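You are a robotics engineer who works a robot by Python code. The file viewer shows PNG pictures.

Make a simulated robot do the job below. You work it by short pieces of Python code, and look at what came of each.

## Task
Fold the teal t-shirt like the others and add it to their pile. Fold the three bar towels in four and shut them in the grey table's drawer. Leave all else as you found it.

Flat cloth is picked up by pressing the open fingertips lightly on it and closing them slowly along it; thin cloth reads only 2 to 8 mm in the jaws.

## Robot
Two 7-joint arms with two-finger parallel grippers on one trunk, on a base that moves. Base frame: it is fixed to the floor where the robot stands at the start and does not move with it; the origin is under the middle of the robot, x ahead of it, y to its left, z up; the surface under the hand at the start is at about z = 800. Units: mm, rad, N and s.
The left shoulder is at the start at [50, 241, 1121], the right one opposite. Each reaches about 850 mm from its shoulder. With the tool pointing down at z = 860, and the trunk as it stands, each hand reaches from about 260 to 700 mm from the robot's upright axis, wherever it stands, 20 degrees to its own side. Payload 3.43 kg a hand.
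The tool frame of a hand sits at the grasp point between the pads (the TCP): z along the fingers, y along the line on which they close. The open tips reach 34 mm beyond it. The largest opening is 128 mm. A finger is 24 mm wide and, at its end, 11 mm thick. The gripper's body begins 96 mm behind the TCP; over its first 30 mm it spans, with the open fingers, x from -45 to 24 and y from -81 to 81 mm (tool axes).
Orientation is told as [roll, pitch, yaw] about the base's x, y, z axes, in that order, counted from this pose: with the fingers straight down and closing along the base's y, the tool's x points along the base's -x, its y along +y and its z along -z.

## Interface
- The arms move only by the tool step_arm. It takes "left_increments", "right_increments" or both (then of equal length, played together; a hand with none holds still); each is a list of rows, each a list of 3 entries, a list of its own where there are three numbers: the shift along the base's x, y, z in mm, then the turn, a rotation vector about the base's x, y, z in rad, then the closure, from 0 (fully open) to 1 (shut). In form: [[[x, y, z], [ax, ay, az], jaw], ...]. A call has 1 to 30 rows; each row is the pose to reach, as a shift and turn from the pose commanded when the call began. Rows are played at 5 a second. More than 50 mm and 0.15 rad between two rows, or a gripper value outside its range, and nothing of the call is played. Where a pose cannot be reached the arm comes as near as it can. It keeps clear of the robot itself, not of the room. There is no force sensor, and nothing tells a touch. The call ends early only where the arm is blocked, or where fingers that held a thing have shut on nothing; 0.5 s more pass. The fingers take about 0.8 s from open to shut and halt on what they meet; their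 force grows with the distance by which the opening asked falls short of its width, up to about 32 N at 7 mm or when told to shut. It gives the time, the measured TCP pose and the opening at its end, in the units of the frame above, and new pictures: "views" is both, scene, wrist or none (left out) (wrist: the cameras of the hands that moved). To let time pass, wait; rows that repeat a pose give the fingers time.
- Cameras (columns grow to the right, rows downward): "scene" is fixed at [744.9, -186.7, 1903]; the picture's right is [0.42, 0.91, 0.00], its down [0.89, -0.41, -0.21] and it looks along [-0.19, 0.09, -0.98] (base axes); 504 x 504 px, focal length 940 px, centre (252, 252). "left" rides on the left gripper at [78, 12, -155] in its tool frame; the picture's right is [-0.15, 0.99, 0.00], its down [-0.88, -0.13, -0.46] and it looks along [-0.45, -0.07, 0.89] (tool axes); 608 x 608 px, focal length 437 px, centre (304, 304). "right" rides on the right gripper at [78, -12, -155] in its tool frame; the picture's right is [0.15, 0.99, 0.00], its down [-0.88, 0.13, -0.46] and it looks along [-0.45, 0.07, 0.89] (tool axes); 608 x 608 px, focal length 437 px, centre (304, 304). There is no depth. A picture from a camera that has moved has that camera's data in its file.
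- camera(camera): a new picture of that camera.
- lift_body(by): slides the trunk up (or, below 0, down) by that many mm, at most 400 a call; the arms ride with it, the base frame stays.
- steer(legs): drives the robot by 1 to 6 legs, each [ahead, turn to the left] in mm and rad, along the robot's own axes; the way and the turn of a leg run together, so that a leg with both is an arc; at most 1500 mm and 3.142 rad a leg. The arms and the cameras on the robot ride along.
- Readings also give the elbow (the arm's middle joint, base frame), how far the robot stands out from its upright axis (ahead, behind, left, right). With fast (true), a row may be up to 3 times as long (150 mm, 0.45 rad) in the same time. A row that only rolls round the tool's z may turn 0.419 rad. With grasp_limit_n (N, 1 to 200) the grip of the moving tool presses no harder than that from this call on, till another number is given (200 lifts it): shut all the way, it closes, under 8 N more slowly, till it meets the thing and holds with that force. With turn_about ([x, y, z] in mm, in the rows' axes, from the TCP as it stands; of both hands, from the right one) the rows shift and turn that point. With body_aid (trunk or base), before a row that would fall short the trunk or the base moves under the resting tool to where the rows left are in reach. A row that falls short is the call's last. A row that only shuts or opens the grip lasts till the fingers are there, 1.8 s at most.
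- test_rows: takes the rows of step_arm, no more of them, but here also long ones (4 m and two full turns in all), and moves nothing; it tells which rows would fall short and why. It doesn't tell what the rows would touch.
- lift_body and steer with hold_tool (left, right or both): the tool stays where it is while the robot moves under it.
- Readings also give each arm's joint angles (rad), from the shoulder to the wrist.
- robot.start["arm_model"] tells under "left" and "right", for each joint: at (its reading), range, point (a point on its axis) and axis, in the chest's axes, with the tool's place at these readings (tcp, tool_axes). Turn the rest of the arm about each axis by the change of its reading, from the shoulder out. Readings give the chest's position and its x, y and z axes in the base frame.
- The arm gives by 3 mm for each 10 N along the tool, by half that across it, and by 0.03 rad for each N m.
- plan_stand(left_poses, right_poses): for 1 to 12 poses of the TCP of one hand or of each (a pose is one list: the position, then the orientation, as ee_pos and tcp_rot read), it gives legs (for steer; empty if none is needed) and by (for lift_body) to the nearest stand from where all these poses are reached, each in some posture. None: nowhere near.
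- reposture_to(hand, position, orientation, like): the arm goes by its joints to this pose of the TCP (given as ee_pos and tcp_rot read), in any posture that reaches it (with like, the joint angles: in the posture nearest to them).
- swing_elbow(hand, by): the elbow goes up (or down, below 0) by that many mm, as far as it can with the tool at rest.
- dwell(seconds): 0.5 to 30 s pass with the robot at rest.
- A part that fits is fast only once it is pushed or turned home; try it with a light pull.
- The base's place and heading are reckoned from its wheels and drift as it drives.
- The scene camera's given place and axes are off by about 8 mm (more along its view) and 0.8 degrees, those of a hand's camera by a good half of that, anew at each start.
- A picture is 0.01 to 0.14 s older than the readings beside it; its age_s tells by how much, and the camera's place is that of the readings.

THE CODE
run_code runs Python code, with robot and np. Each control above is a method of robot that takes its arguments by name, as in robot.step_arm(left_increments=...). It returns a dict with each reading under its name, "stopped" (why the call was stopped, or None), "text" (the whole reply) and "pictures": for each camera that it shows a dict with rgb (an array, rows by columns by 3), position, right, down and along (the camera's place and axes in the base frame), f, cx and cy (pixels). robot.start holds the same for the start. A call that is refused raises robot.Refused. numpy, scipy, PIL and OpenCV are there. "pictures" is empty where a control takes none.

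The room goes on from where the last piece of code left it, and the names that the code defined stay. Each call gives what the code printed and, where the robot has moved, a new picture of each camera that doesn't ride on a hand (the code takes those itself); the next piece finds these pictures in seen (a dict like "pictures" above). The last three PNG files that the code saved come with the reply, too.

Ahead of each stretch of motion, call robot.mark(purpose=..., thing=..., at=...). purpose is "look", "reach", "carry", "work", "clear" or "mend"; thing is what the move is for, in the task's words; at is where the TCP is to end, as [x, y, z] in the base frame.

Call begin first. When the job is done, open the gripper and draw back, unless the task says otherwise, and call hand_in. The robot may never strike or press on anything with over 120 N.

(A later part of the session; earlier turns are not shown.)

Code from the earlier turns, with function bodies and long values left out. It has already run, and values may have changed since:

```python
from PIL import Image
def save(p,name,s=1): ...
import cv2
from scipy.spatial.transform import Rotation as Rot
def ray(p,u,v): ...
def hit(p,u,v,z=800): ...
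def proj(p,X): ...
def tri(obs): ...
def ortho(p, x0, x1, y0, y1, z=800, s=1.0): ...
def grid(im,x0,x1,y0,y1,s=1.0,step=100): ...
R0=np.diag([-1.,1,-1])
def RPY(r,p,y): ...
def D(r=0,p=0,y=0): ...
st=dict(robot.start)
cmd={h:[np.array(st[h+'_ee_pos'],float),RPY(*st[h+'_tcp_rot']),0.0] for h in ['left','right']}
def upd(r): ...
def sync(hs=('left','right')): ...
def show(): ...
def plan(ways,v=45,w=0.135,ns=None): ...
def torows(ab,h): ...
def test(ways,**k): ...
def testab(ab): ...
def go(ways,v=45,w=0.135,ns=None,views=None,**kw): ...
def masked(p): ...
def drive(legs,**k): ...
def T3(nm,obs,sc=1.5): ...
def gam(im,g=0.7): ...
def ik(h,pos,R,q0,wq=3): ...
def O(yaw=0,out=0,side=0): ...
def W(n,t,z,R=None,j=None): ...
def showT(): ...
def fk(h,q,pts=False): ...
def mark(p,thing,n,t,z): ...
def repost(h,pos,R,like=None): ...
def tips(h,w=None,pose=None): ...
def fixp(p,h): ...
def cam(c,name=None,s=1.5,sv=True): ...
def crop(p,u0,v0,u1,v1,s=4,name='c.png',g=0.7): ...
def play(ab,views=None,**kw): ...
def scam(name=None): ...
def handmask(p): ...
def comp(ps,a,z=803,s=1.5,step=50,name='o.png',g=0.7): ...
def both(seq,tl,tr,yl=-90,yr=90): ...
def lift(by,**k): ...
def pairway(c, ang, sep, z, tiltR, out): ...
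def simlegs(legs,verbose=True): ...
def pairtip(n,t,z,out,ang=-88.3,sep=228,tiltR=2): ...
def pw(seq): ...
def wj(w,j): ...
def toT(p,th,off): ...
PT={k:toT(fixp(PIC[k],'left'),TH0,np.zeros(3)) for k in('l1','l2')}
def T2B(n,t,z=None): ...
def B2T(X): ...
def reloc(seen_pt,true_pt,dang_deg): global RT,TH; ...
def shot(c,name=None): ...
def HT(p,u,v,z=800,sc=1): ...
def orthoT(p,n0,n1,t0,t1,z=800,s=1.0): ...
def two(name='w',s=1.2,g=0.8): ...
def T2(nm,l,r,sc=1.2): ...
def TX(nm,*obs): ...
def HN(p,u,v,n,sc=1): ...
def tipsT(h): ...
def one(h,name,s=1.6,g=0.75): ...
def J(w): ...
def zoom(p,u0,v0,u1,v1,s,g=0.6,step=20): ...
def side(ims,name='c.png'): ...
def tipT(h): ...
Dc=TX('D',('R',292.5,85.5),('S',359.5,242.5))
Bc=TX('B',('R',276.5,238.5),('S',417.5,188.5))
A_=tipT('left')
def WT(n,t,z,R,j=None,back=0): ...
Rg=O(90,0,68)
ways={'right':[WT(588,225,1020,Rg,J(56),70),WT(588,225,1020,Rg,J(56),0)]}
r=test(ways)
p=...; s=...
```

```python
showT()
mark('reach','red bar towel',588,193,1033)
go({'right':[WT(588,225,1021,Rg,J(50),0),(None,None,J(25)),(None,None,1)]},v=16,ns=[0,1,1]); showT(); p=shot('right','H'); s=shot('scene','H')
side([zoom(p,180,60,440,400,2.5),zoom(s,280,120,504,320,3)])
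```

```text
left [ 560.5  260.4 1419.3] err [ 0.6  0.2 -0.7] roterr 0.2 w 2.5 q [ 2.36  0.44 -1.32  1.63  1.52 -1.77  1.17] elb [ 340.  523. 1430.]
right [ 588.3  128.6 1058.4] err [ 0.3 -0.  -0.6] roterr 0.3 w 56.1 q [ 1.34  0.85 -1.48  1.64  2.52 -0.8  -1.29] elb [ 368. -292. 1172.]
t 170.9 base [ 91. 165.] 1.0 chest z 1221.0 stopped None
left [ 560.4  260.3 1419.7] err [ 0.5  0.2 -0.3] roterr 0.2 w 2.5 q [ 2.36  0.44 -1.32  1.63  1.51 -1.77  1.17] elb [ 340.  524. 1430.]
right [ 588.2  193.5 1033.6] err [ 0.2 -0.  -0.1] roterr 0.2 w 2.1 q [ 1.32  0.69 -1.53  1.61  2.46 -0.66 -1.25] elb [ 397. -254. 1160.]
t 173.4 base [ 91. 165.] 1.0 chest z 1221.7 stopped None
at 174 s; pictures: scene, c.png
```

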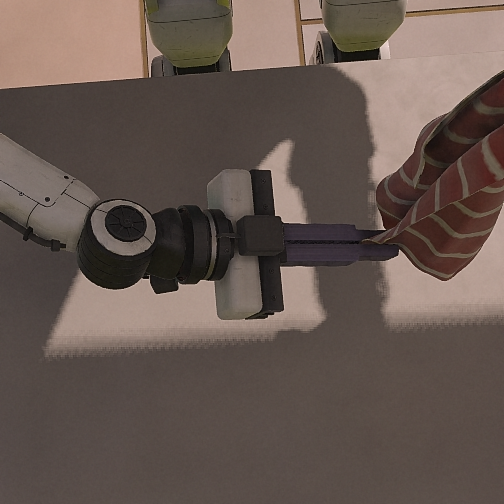

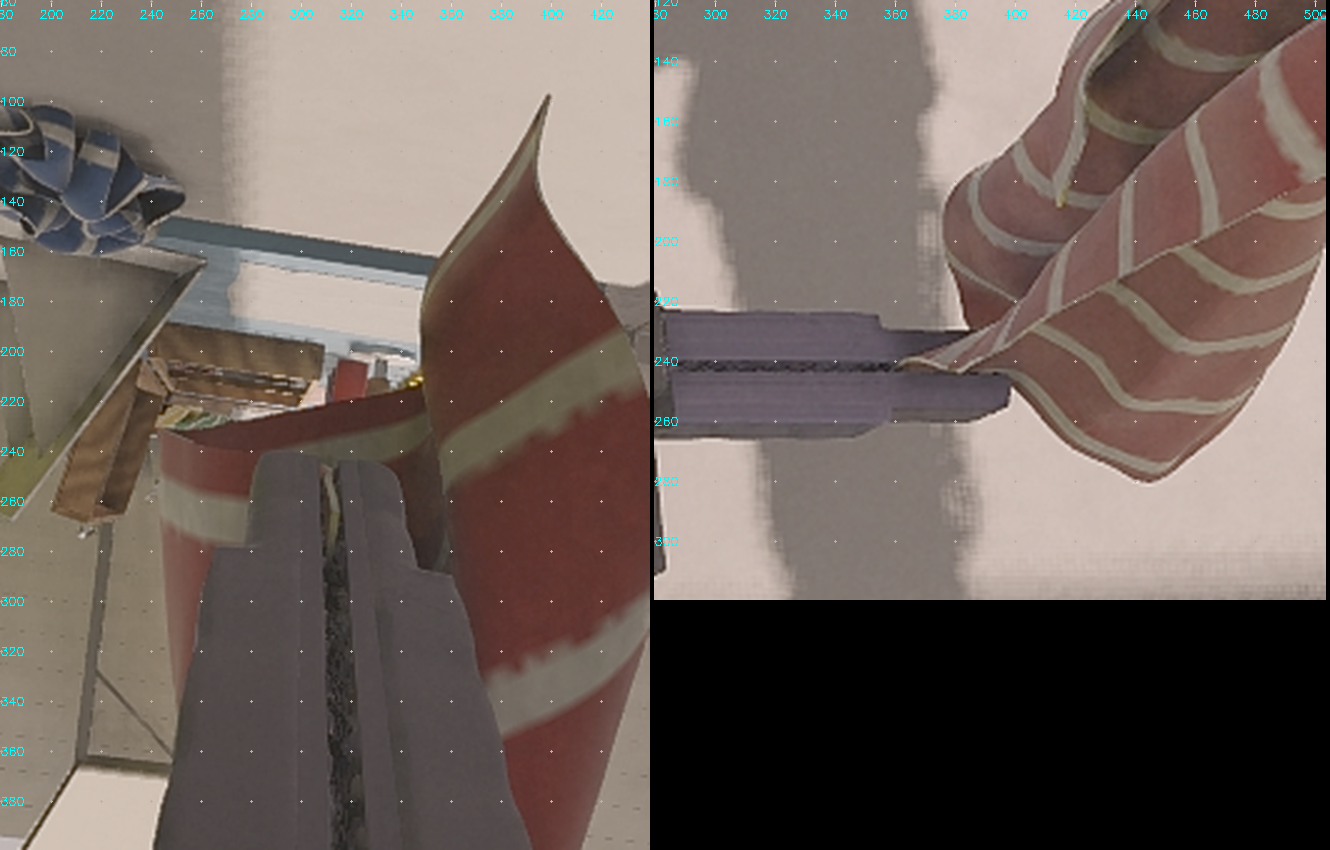

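```python
ways={'left':[WT(595,300,1330,O(25,35)),WT(610,345,1210,O(60,15)),WT(640,352,1100,O(90,0))],
      'right':[WT(595,140,1030,O(90,0,50)),WT(610,20,1070,O(90,0,22)),WT(640,-15,1100,O(90,0,0))]}
r=test(ways,v=25,w=0.11)
if 'every row' in r['text']:
    mark('work','red bar towel',640,352,1134)
    go(ways,v=25,w=0.11); showT(); two('I')
```

```text
18 rows: every row is in reach
left [ 640.4  351.3 1133.6] err [ 0.2 -0.8 -0.4] roterr 0.2 w 2.5 q [ 1.9   0.48 -1.64  1.22  1.82 -1.75  2.31] elb [ 410.  535. 1312.]
right [ 640.1  -15.4 1134. ] err [ 0.  -0.4  0. ] roterr 0.4 w 2.1 q [ 2.05  0.49 -1.9   1.26  2.   -1.62 -0.84] elb [ 406. -200. 1347.]
t 178.5 base [ 91. 165.] 1.0 chest z 1221.3 stopped None
at 179 s; pictures: scene, w.png
```

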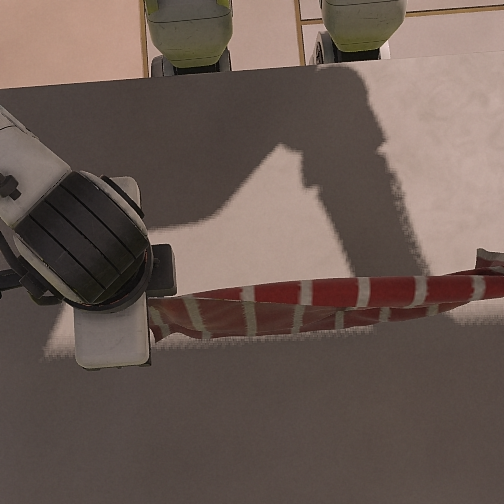

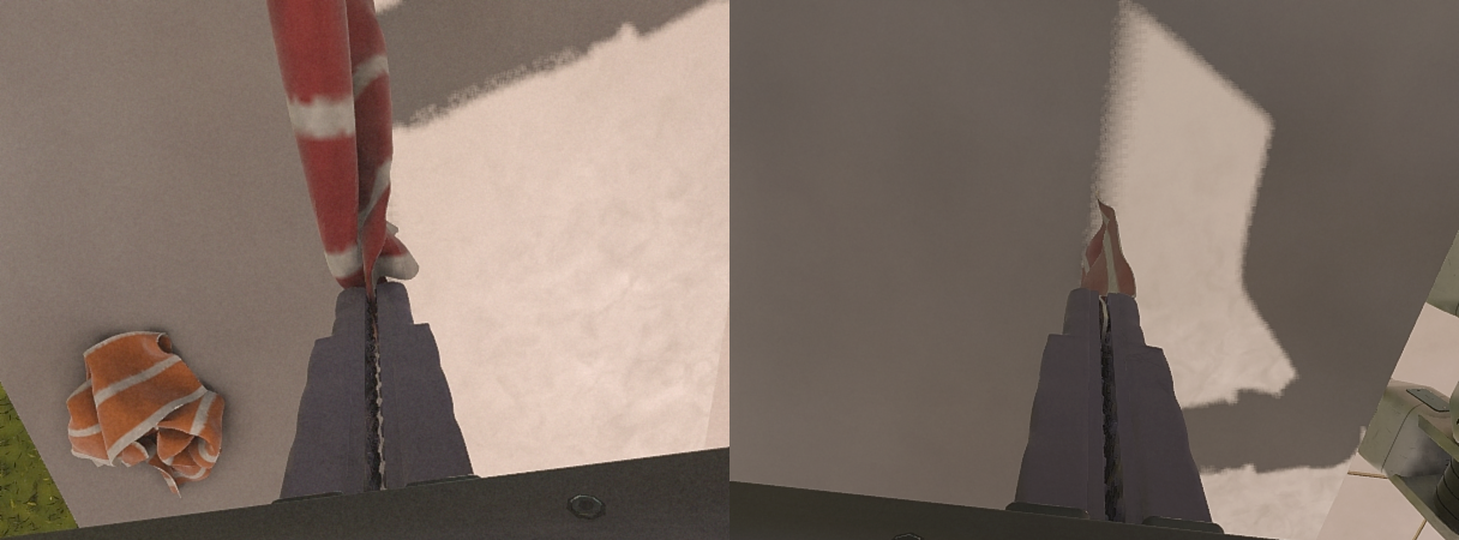

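```python
def bt(seq,tl,tr,yl=90,yr=90):
    return {'left':[WT(n,tl,z,O(yl,o),j) for n,z,o,j in seq],'right':[WT(n,tr,z,O(yr,o),j) for n,z,o,j in seq]}
seq=[(480,1055,0,1),(440,1030,0,1),(445,1005,0,1),(640,822,0,1),(680,812,0,1)]
r=test(bt(seq,354,-18),v=[28,15,12,20,14])
if 'every row' in r['text']:
    mark('work','red bar towel',680,354,846)
    go(bt(seq,354,-18),v=[28,15,12,20,14]); showT(); two('J')
    comp([PT['S']],(380,760,-80,420),z=802,s=2);
```

```text
30 rows: every row is in reach
left [679.6 353.6 846.2] err [-0.5 -0.2  0.2] roterr 0.2 w 2.5 q [ 1.42  0.36 -1.79  0.97  1.6  -1.26  2.18] elb [ 434.  501. 1172.]
right [679.8 -17.6 846.4] err [-0.1  0.4  0.4] roterr 0.3 w 2.1 q [ 1.53  0.36 -2.02  1.02  1.79 -1.16 -0.93] elb [ 447. -165. 1200.]
t 187.5 base [ 91. 165.] 1.0 chest z 1221.8 stopped None
at 188 s; pictures: scene, w.png, o.png
```

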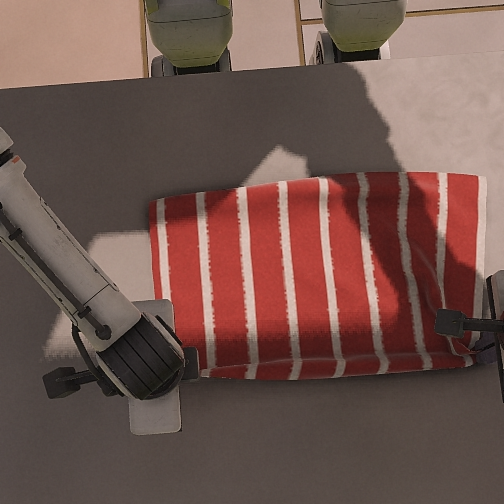

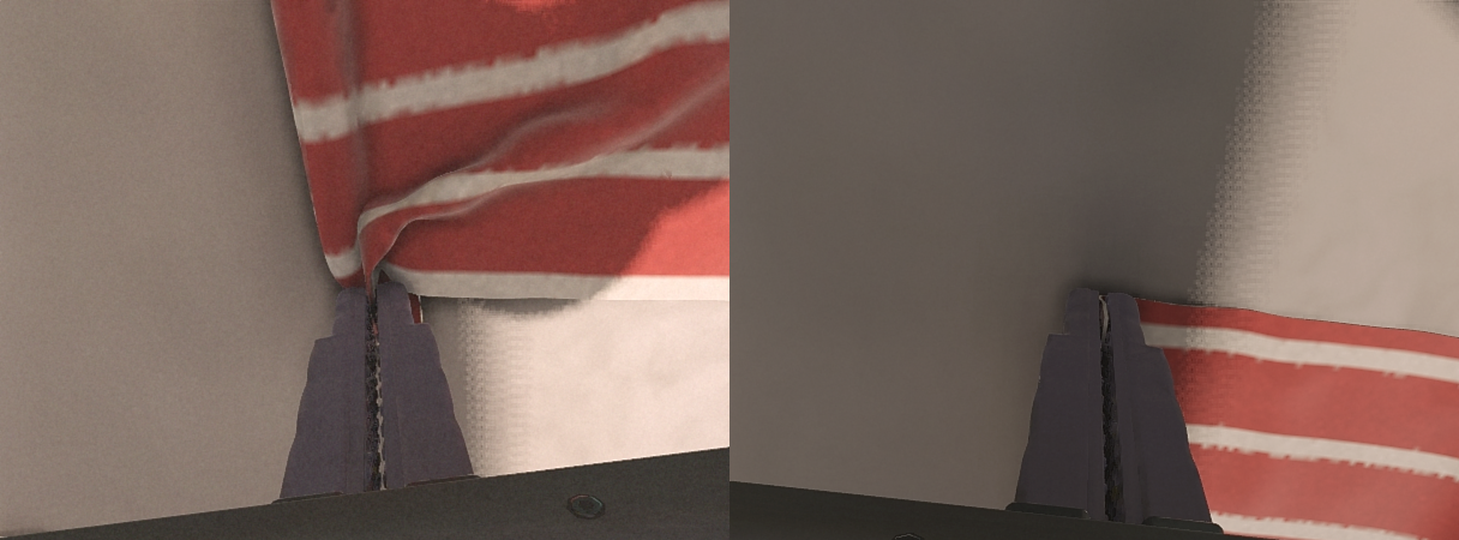

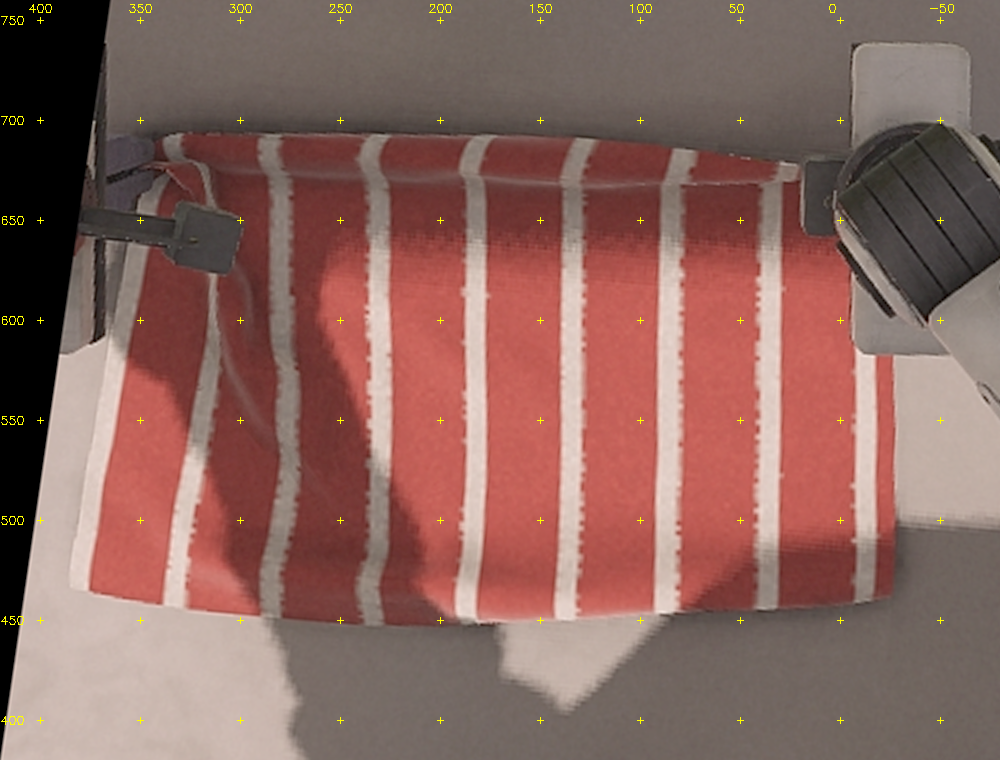

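```python
seq=[(660,850,2,1),(620,885,6,1),(570,890,12,1),(520,855,20,1),(489,817,25,1)]
r=test(bt(seq,355,-18),v=15)
if 'every row' in r['text']:
    mark('work','red bar towel',475,355,848)
    go(bt(seq,355,-18),v=15); showT(); two('K')
    comp([PT['S']],(380,760,-80,420),z=804,s=2);
```

```text
20 rows: every row is in reach
left [474.4 355.4 847.9] err [-0.1  0.4  0.1] roterr 0.3 w 2.5 q [ 0.94  0.92 -1.53  2.3   0.54 -1.4   3.01] elb [ 302.  644. 1101.]
right [474.2 -17.6 847.5] err [-0.3  0.5 -0.3] roterr 0.3 w 2.1 q [ 1.53  0.81 -2.2   2.32  0.6  -1.2   0.27] elb [ 378. -286. 1199.]
t 191.9 base [ 91. 165.] 1.0 chest z 1220.2 stopped None
at 192 s; pictures: scene, w.png, o.png
```

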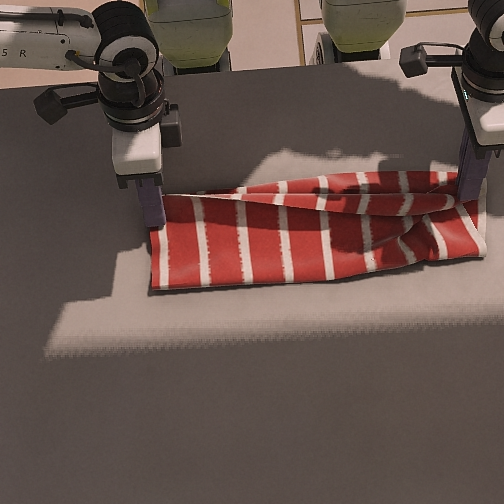

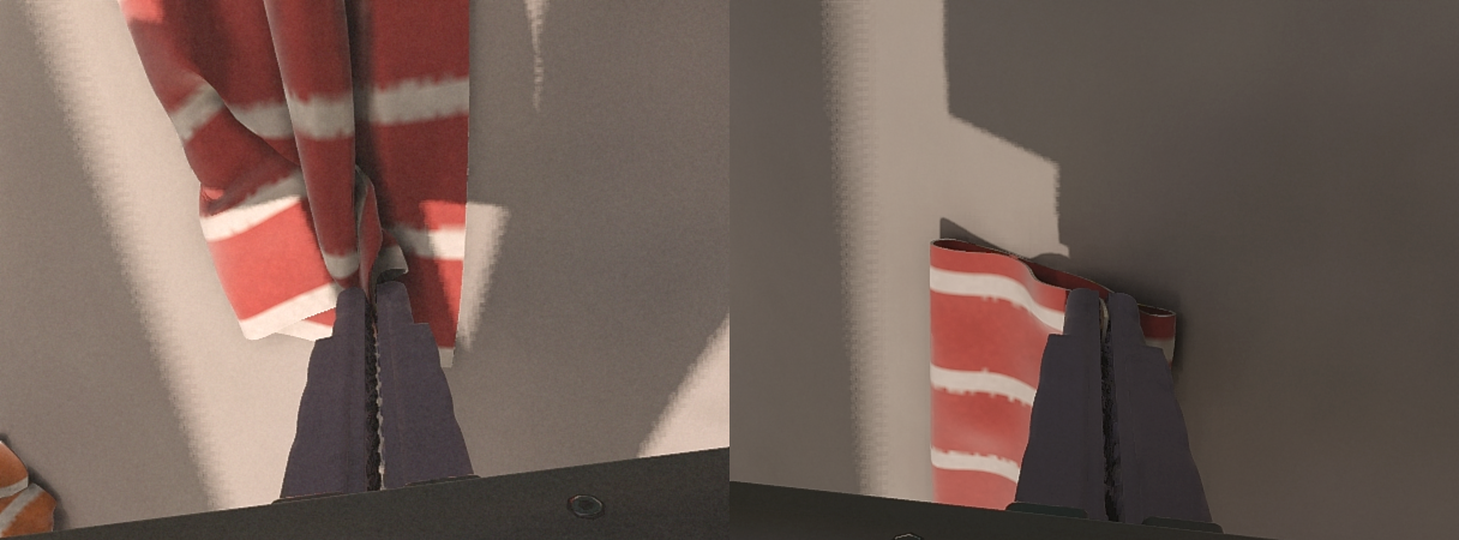

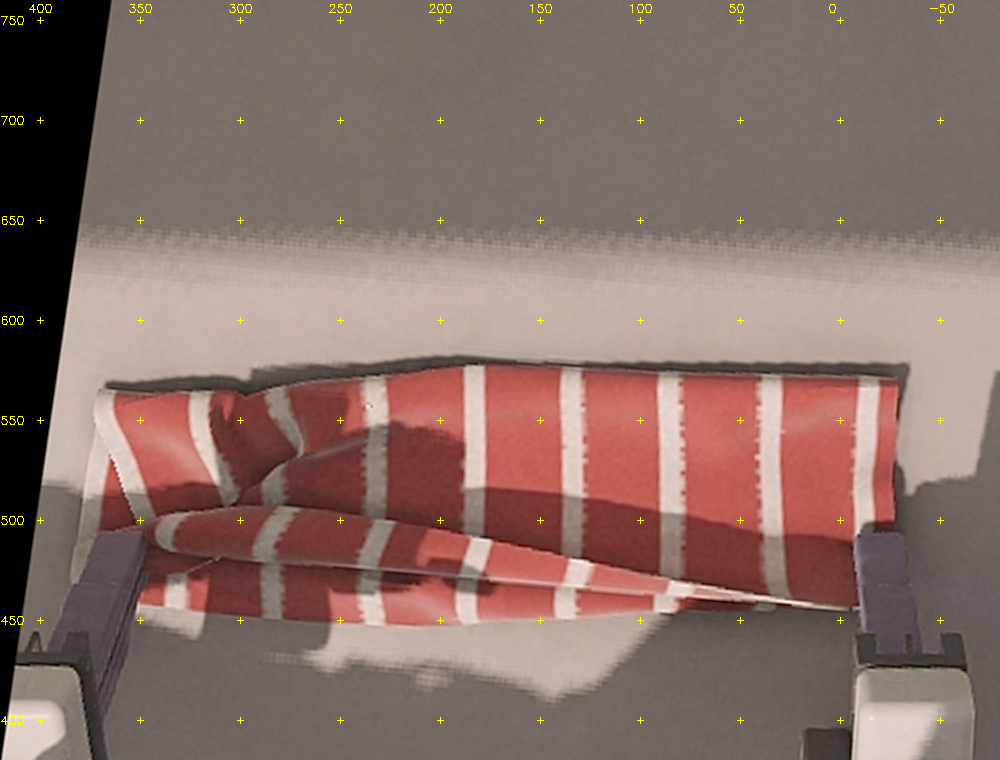

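```python
seq=[(488,819,25,J(44)),(480,821,22,J(48)),(468,826,16,J(48)),(465,860,10,J(48))]
w=bt(seq,355,-18)
w['left'].append(WT(520,440,960,O(40,0),J(60))); w['right'].append(WT(520,-90,960,O(60,0),J(60)))
r=test(w,v=[10,10,10,18,40],ns=[2,1,0,0,0])
if 'every row' in r['text']:
    mark('clear','red bar towel',520,440,994)
    go(w,v=[10,10,10,18,40],ns=[2,1,0,0,0]); showT(); two('M')
    comp([PT['S']],(380,660,-80,420),z=804,s=2);
```

```text
14 rows: every row is in reach
left [520.1 439.9 994.2] err [ 0.1 -0.1  0.2] roterr 0.3 w 60.1 q [ 1.25  0.97 -1.14  1.93  1.46 -1.78  1.59] elb [ 320.  655. 1170.]
right [520.  -90.  994.6] err [0.  0.  0.6] roterr 0.2 w 60.3 q [ 1.91  0.98 -1.96  1.97  1.71 -1.4  -0.1 ] elb [ 333. -321. 1277.]
t 195.3 base [ 91. 165.] 1.0 chest z 1221.6 stopped None
at 195 s; pictures: scene, w.png, o.png
```

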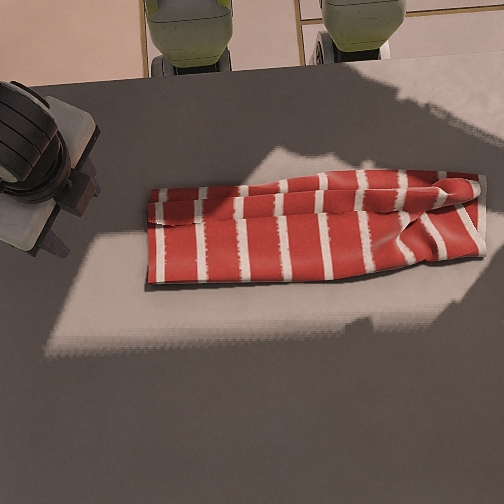

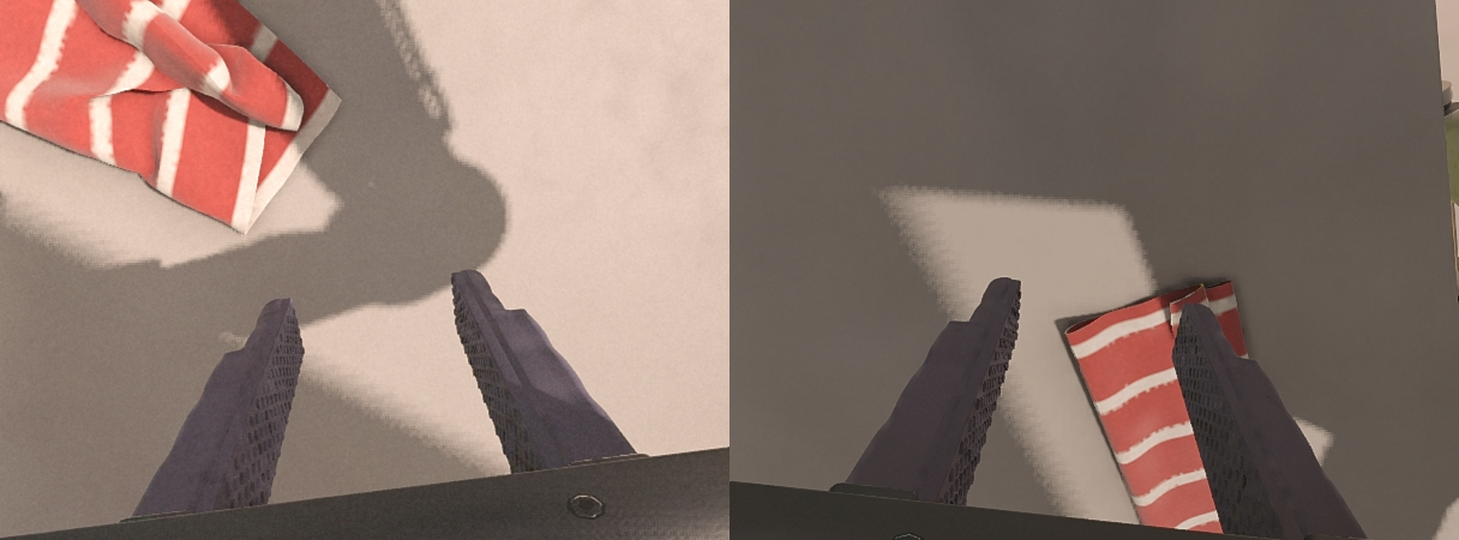

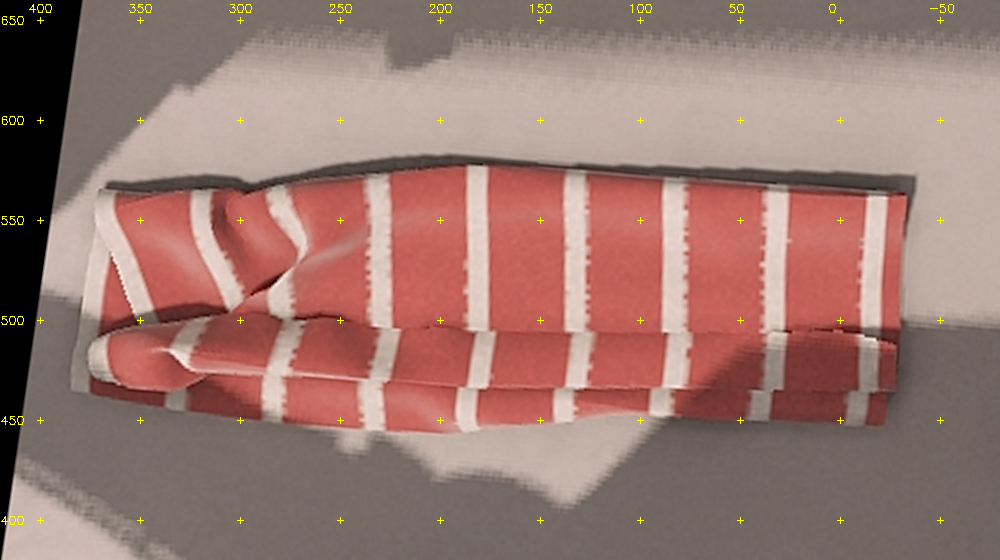

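```python
mark('mend','red bar towel',551,352,834)
go({'left':[W(551,352,885,O(-90),J(34)),W(551,352,850),W(551,352,833.5)],'right':[W(551,-18,885,O(90),J(34)),W(551,-18,850),W(551,-18,833.5)]},v=[35,20,7],w=0.145); showT(); two('N')
```

```text
left [551.4 352.3 836.6] err [0.4 0.2 3.1] roterr 0.2 w 35.1 q [ 1.13  0.68 -1.45  1.67  1.22 -1.45 -0.6 ] elb [ 370.  588. 1115.]
right [551.  -17.6 836.6] err [0.1 0.4 3.1] roterr 0.3 w 34.2 q [ 1.58  0.64 -2.07  1.7   1.51 -1.09 -0.48] elb [ 412. -243. 1213.]
t 199.7 base [ 91. 165.] 1.0 chest z 1220.6 stopped None
at 200 s; pictures: scene, w.png
```

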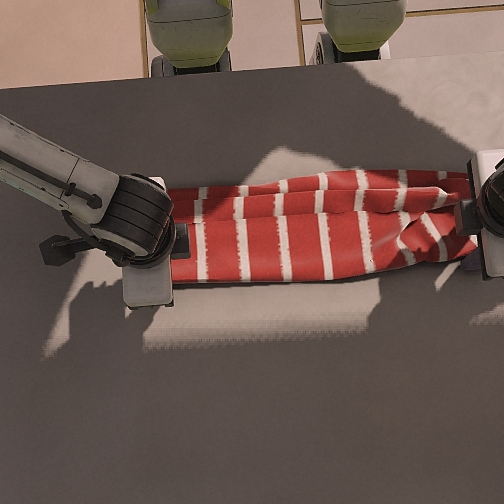

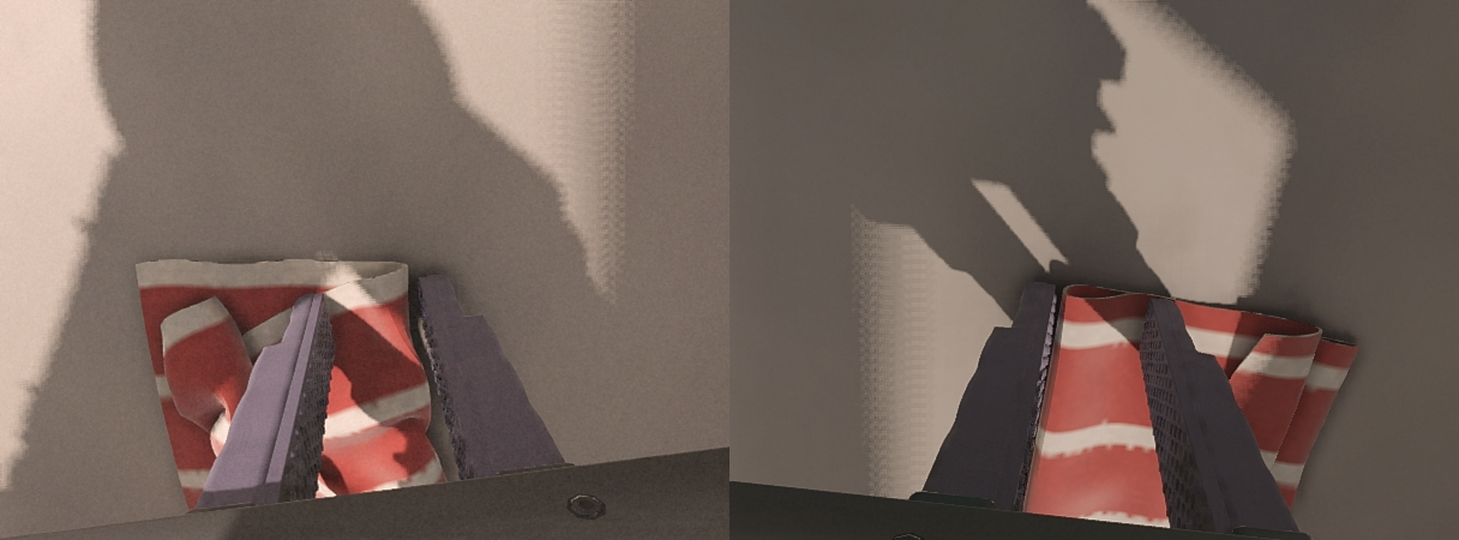

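```python
def close(hs,n=3,dz=0.5):
    go({h:[(cmd[h][0]+[0,0,dz],None,1)] for h in hs},ns=[n])
mark('mend','red bar towel',620,356,1000)
close(['left','right']); print(st['left_grip_width'],st['right_grip_width'])
if min(st['left_grip_width'],st['right_grip_width'])>1.5:
    go(bt([(555,840,0,1),(590,920,0,1),(630,975,0,1)],355,-22,-90,90),v=[16,24,24]); showT(); two('O')
```

```text
4.2 11.1
left [ 629.5  355.1 1009.6] err [-0.4  0.3  0.6] roterr 0.4 w 2.3 q [ 1.45  0.55 -1.3   1.4   1.44 -1.75 -0.76] elb [ 412.  557. 1194.]
right [ 629.4  -22.  1009.3] err [-0.5  0.2  0.3] roterr 0.2 w 10.9 q [ 1.83  0.58 -1.9   1.45  1.82 -1.42 -0.75] elb [ 413. -228. 1285.]
t 208.8 base [ 91. 165.] 1.0 chest z 1221.1 stopped None
at 209 s; pictures: scene, w.png
```

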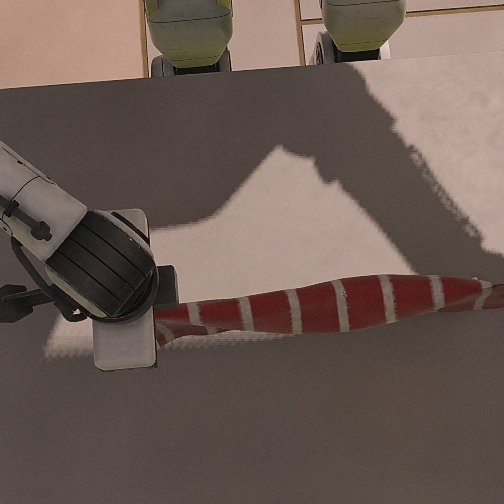

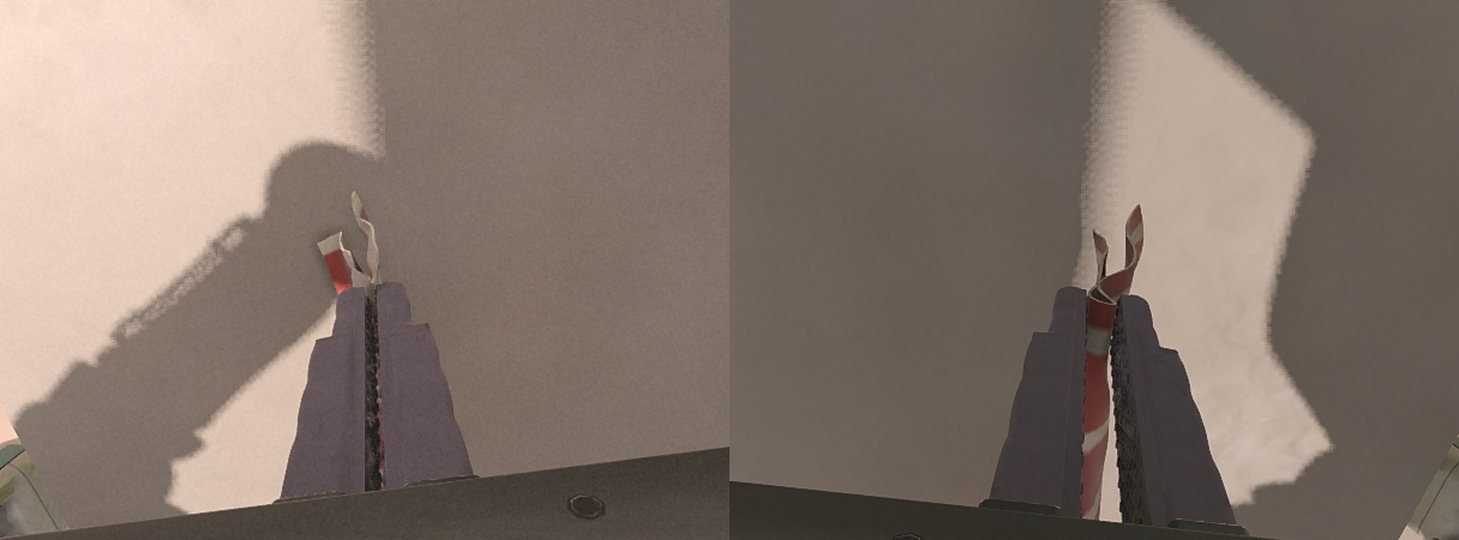

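```python
side([zoom(PT['L'],240,140,360,280,5),zoom(PT['R'],260,140,380,280,5)])
print(np.array(PT['L']['position']).round(),np.array(PT['R']['position']).round())
for z in (830,860,890): print(z,HT(PT['L'],265,203,z),HT(PT['L'],284,194,z),HT(PT['L'],296,160,z),'|',HT(PT['R'],341,171,z),HT(PT['R'],304,192,z))
```

```text
[ 639.  433. 1165.] [ 642.  -99. 1164.]
830 [592.7 350.5 830. ] [608.4 355.1 830. ] [621.5 378.5 830. ] | [606.  -42.3 830. ] [631. -23. 830.]
860 [596.8 357.8 860. ] [611.1 362.1 860. ] [623.1 383.4 860. ] | [609.3 -47.5 860. ] [632.  -29.8 860. ]
890 [601.  365.2 890. ] [613.9 369.  890. ] [624.6 388.2 890. ] | [612.5 -52.6 890. ] [633.  -36.7 890. ]
at 209 s; pictures: c.png
```

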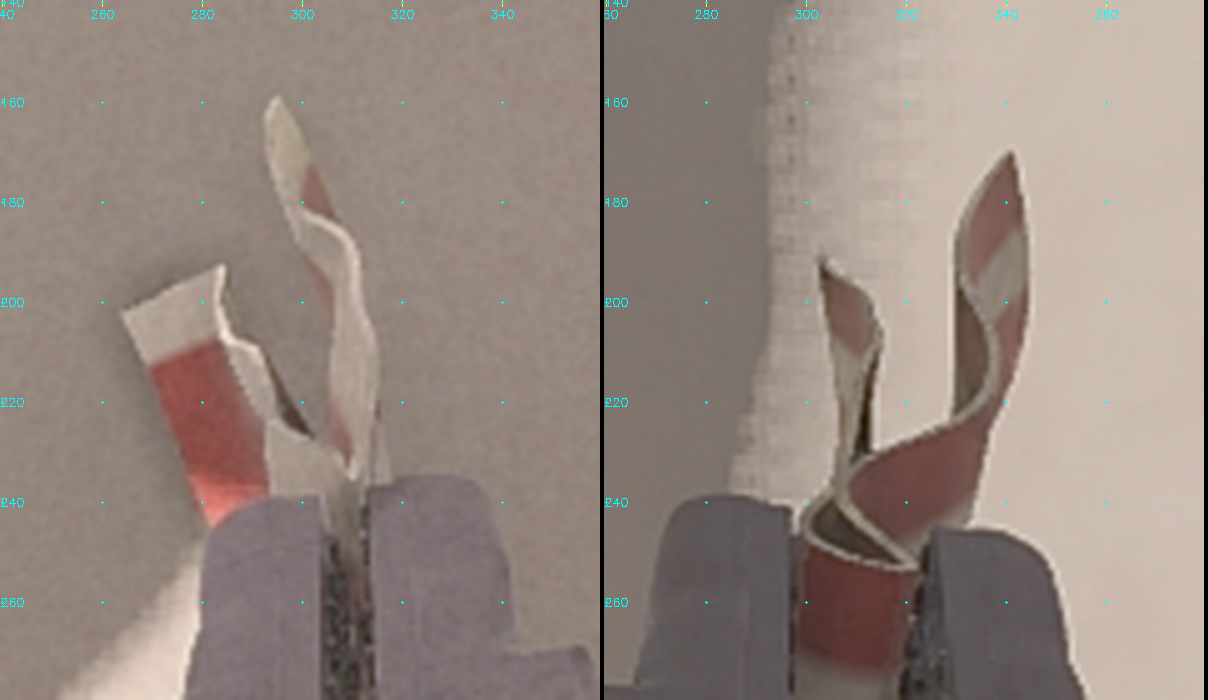

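```python
ways={'left':[WT(615,335,1130,O(-65,10)),WT(600,290,1260,O(-30,25)),WT(590,250,1320,O(0,40)),(None,None,None),(None,None,None),(None,None,None)],
      'right':[WT(620,15,975,O(90,0,10)),WT(605,90,965,O(90,0,25)),WT(595,180,965,O(90,0,40)),(None,None,J(60)),WT(590,110,1010,O(90,0,50)),WT(580,-60,1130,O(90,0,66))]}
v=[28,28,25,25,25,40]; ns=[0,0,0,1,0,0]
r=test(ways,v=v,ns=ns)
if 'every row' in r['text']:
    mark('mend','red bar towel',568,250,1346)
    go(ways,v=v,ns=ns); upd(robot.dwell(seconds=2)); showT()
    p=shot('right','P'); s=shot('scene','P'); side([zoom(p,180,0,420,420,2.4),zoom(s,320,60,504,320,3.8)])
```

```text
27 rows: every row is in reach
left [ 568.1  250.3 1345.8] err [ 0.1  0.3 -0.2] roterr 0.3 w 2.3 q [ 2.26  0.43 -1.37  1.67  1.59 -1.75  1.22] elb [ 362.  522. 1408.]
right [ 580.1  -91.  1144.1] err [0.1 0.  0.3] roterr 0.4 w 59.6 q [ 1.43  1.19 -1.31  1.42  2.62 -1.41 -1.37] elb [ 286. -355. 1207.]
t 219.6 base [ 91. 165.] 1.0 chest z 1221.1 stopped None
at 220 s; pictures: scene, c.png
```

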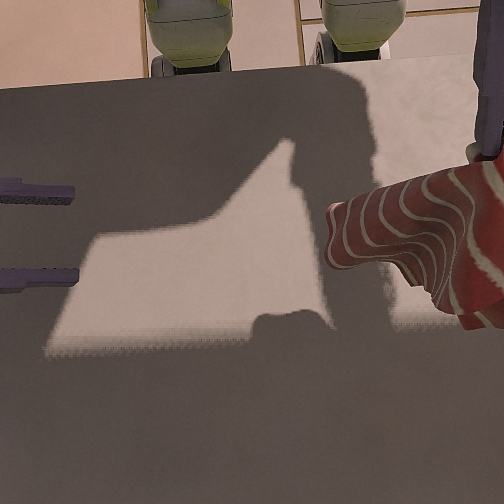

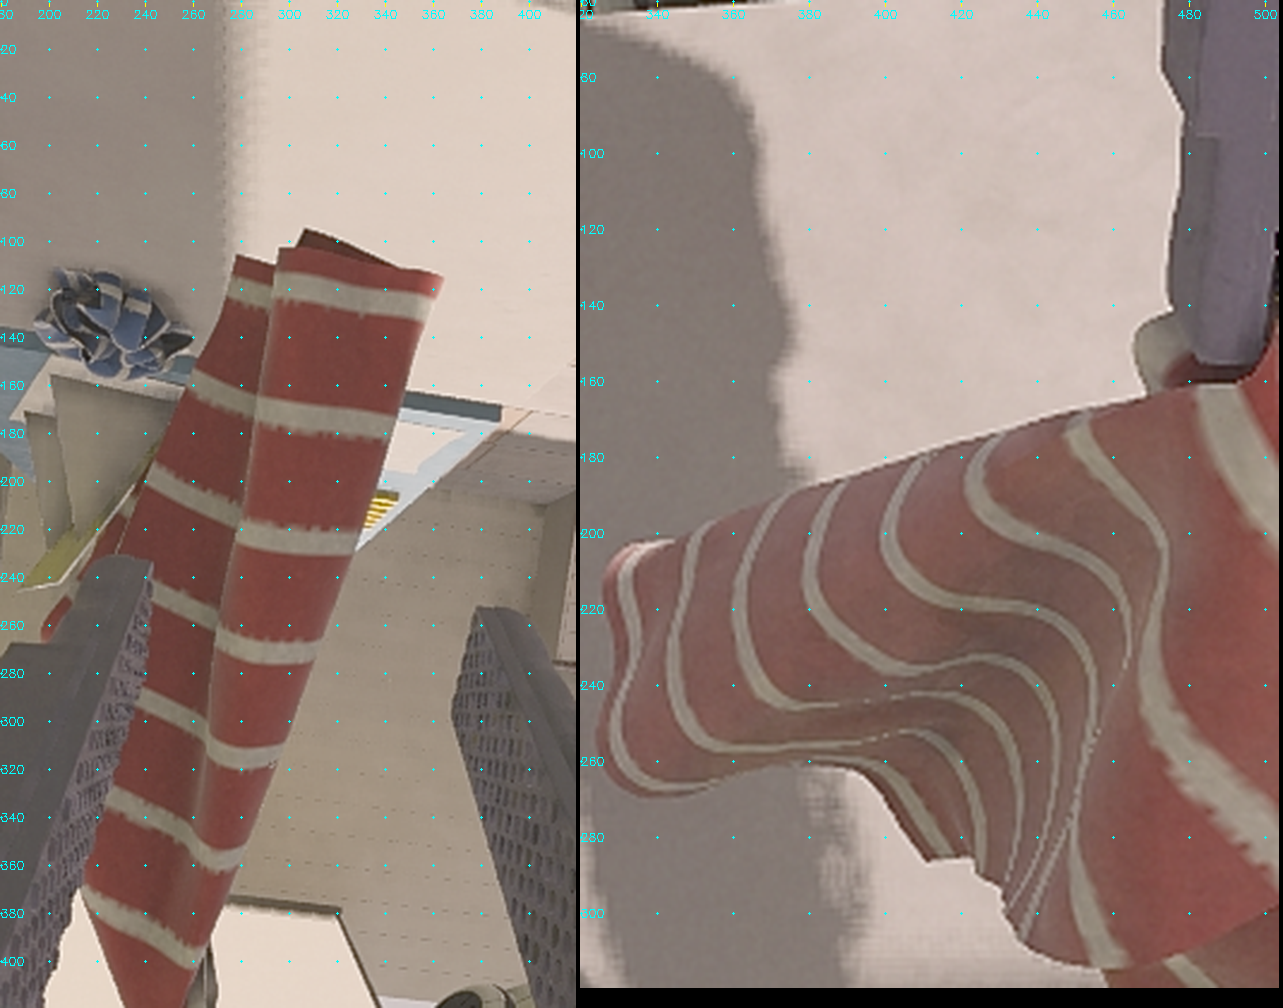

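```python
two('Q',1.2,0.6)
```

```text
at 220 s; pictures: w.png
```

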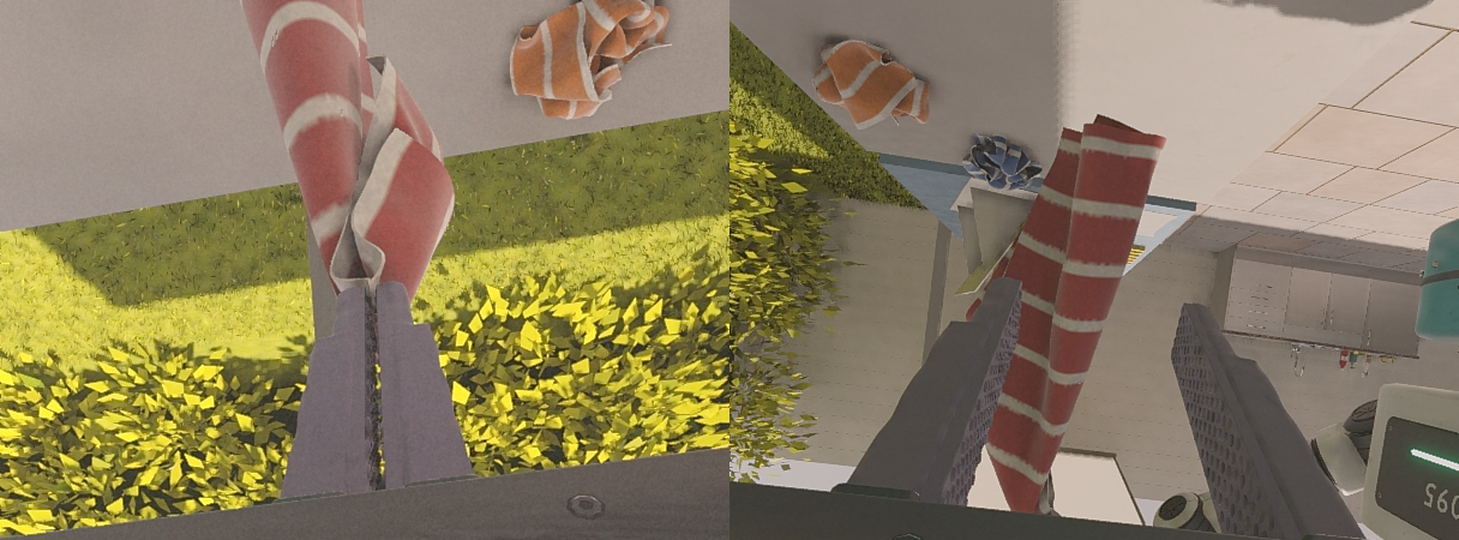

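```python
def RZ(a): return Rot.from_rotvec([0,0,np.radians(a)])
ways={'left':[WT(590,250,1320,RZ(-100)*O(0,40))],'right':[(None,None,J(90))]}
r=test(ways,w=0.12)
if 'every row' in r['text']:
    mark('mend','red bar towel',594,272,1346)
    go(ways,w=0.12); upd(robot.dwell(seconds=2)); showT()
    p=shot('right','P'); s=shot('scene','P'); side([zoom(p,180,0,420,420,2.4),zoom(s,320,60,504,320,3.8)])
```

```text
15 rows: every row is in reach
left [ 593.8  271.7 1345.7] err [ 0.1  0.2 -0.3] roterr 0.2 w 2.5 q [ 1.92  0.4  -1.03  0.9   2.1  -1.93 -0.86] elb [ 412.  514. 1330.]
right [ 579.9  -91.2 1144.2] err [-0.2 -0.1  0.4] roterr 0.4 w 89.7 q [ 1.42  1.2  -1.31  1.42  2.62 -1.41 -1.37] elb [ 285. -355. 1207.]
t 225.3 base [ 91. 165.] 1.0 chest z 1221.5 stopped None
at 226 s; pictures: scene, c.png
```

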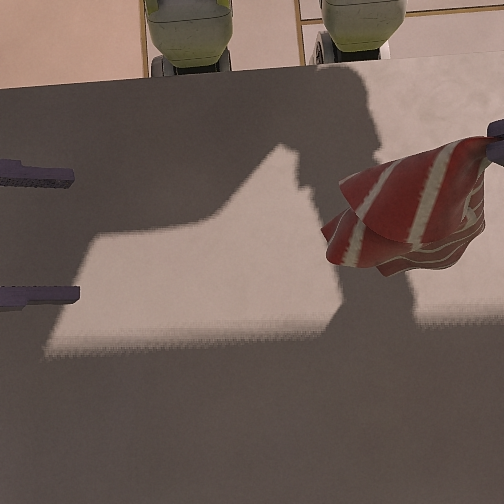

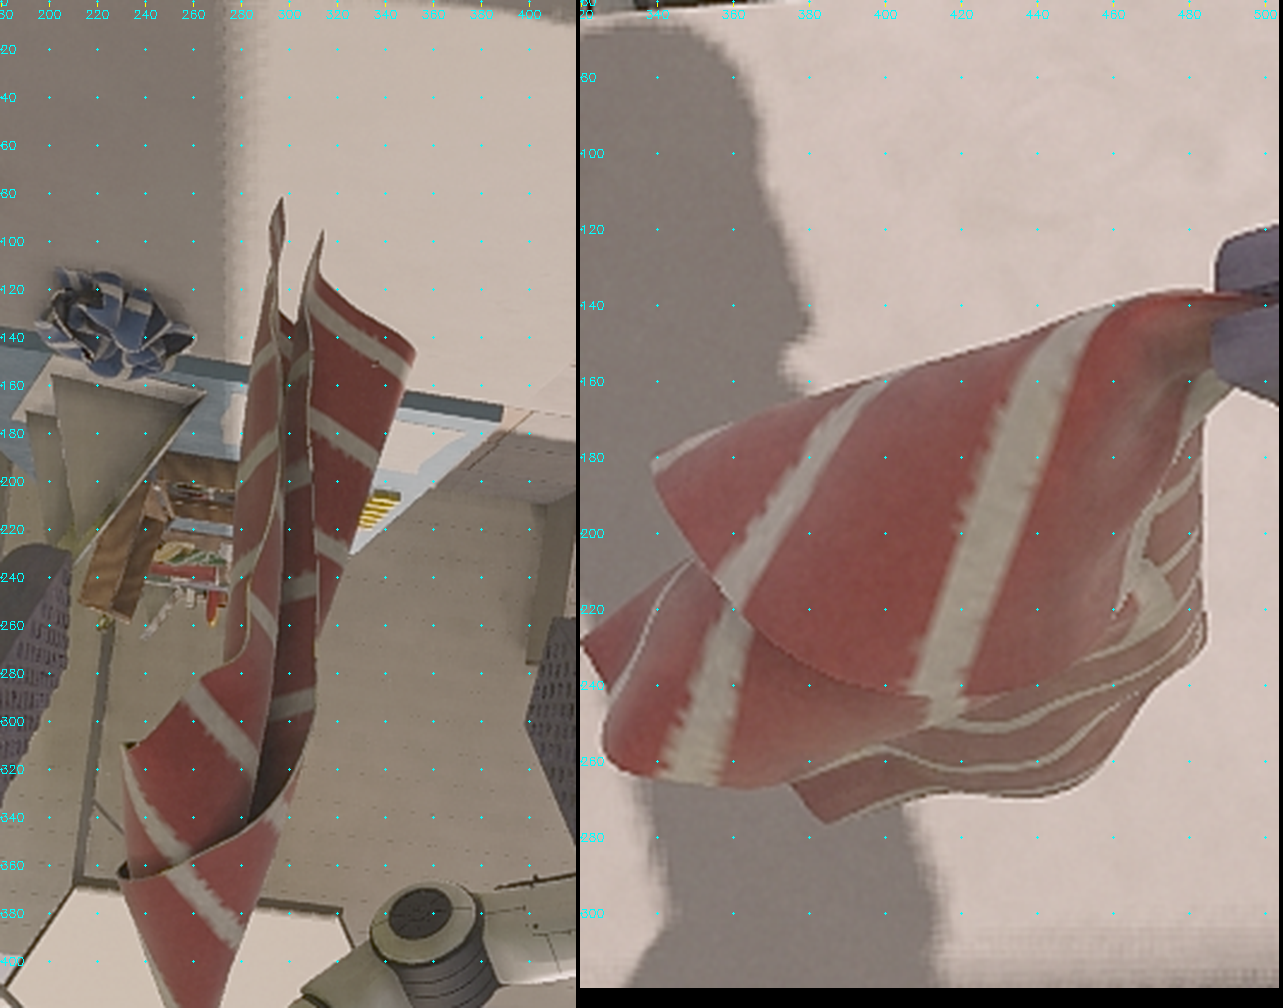

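```python
C1=TX('C',('R',314.5,95.5),('S',321,229)); C2=TX('D',('R',297.5,82.5),('S',385,276.5))
TX('C stripe at long edge',('R',307,123),('S',326,222))
side([zoom(PT['R'],270,70,370,200,6,step=10),zoom(PT['S'],305,190,405,290,7,step=10)])
```

```text
C [567. 162. 963.] [array([13.8,  6.5]), array([ 0.2, 14.1])]
D [600. 230. 920.] [array([-0.1,  0. ]), array([ 0. , -0.1])]
C stripe at long edge [569. 165. 989.] [array([15.6,  7.3]), array([ 0.3, 16.5])]
at 226 s; pictures: c.png
```

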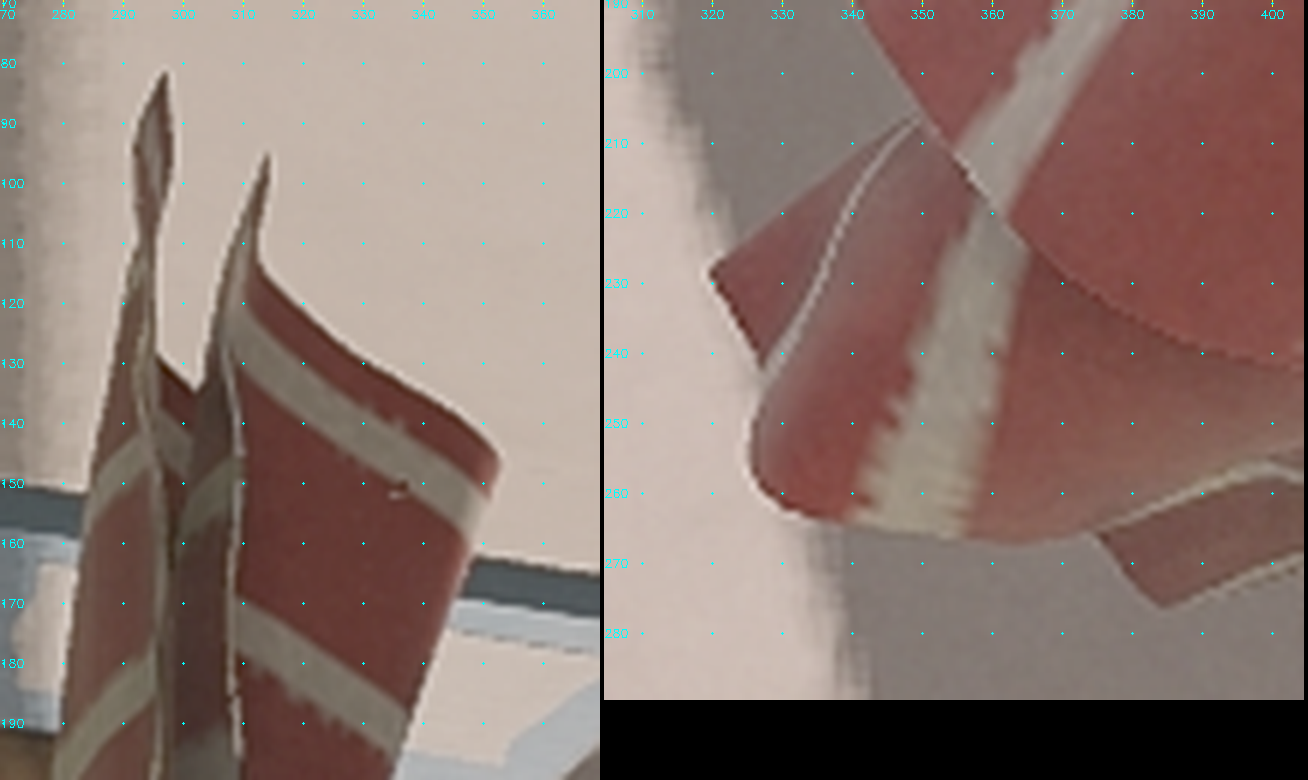

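```python
TX('tip',('R',231.5,310.5),('S',321,229)); TX('tip2',('R',229,364),('S',339,182)); TX('tip3',('R',231.5,310.5),('S',339,182))
l=shot('left','P')
side([zoom(PT['R'],205,250,325,420,5,step=10),zoom(l,200,0,420,260,3.2)])
print(proj(l,C2)[0],l['position'].round())
```

```text
tip [ 617.  142. 1175.] [array([14.2,  5.4]), array([ 0.3, 17.6])]
tip2 [ 605.  153. 1231.] [array([22.3,  9.4]), array([ 1.8, 31.3])]
tip3 [ 601.  157. 1183.] [array([31. , 13.6]), array([ 0.6, 41.1])]
[ 283.91870955 -139.5095992 ] [ 630.  427. 1415.]
at 226 s; pictures: c.png
```

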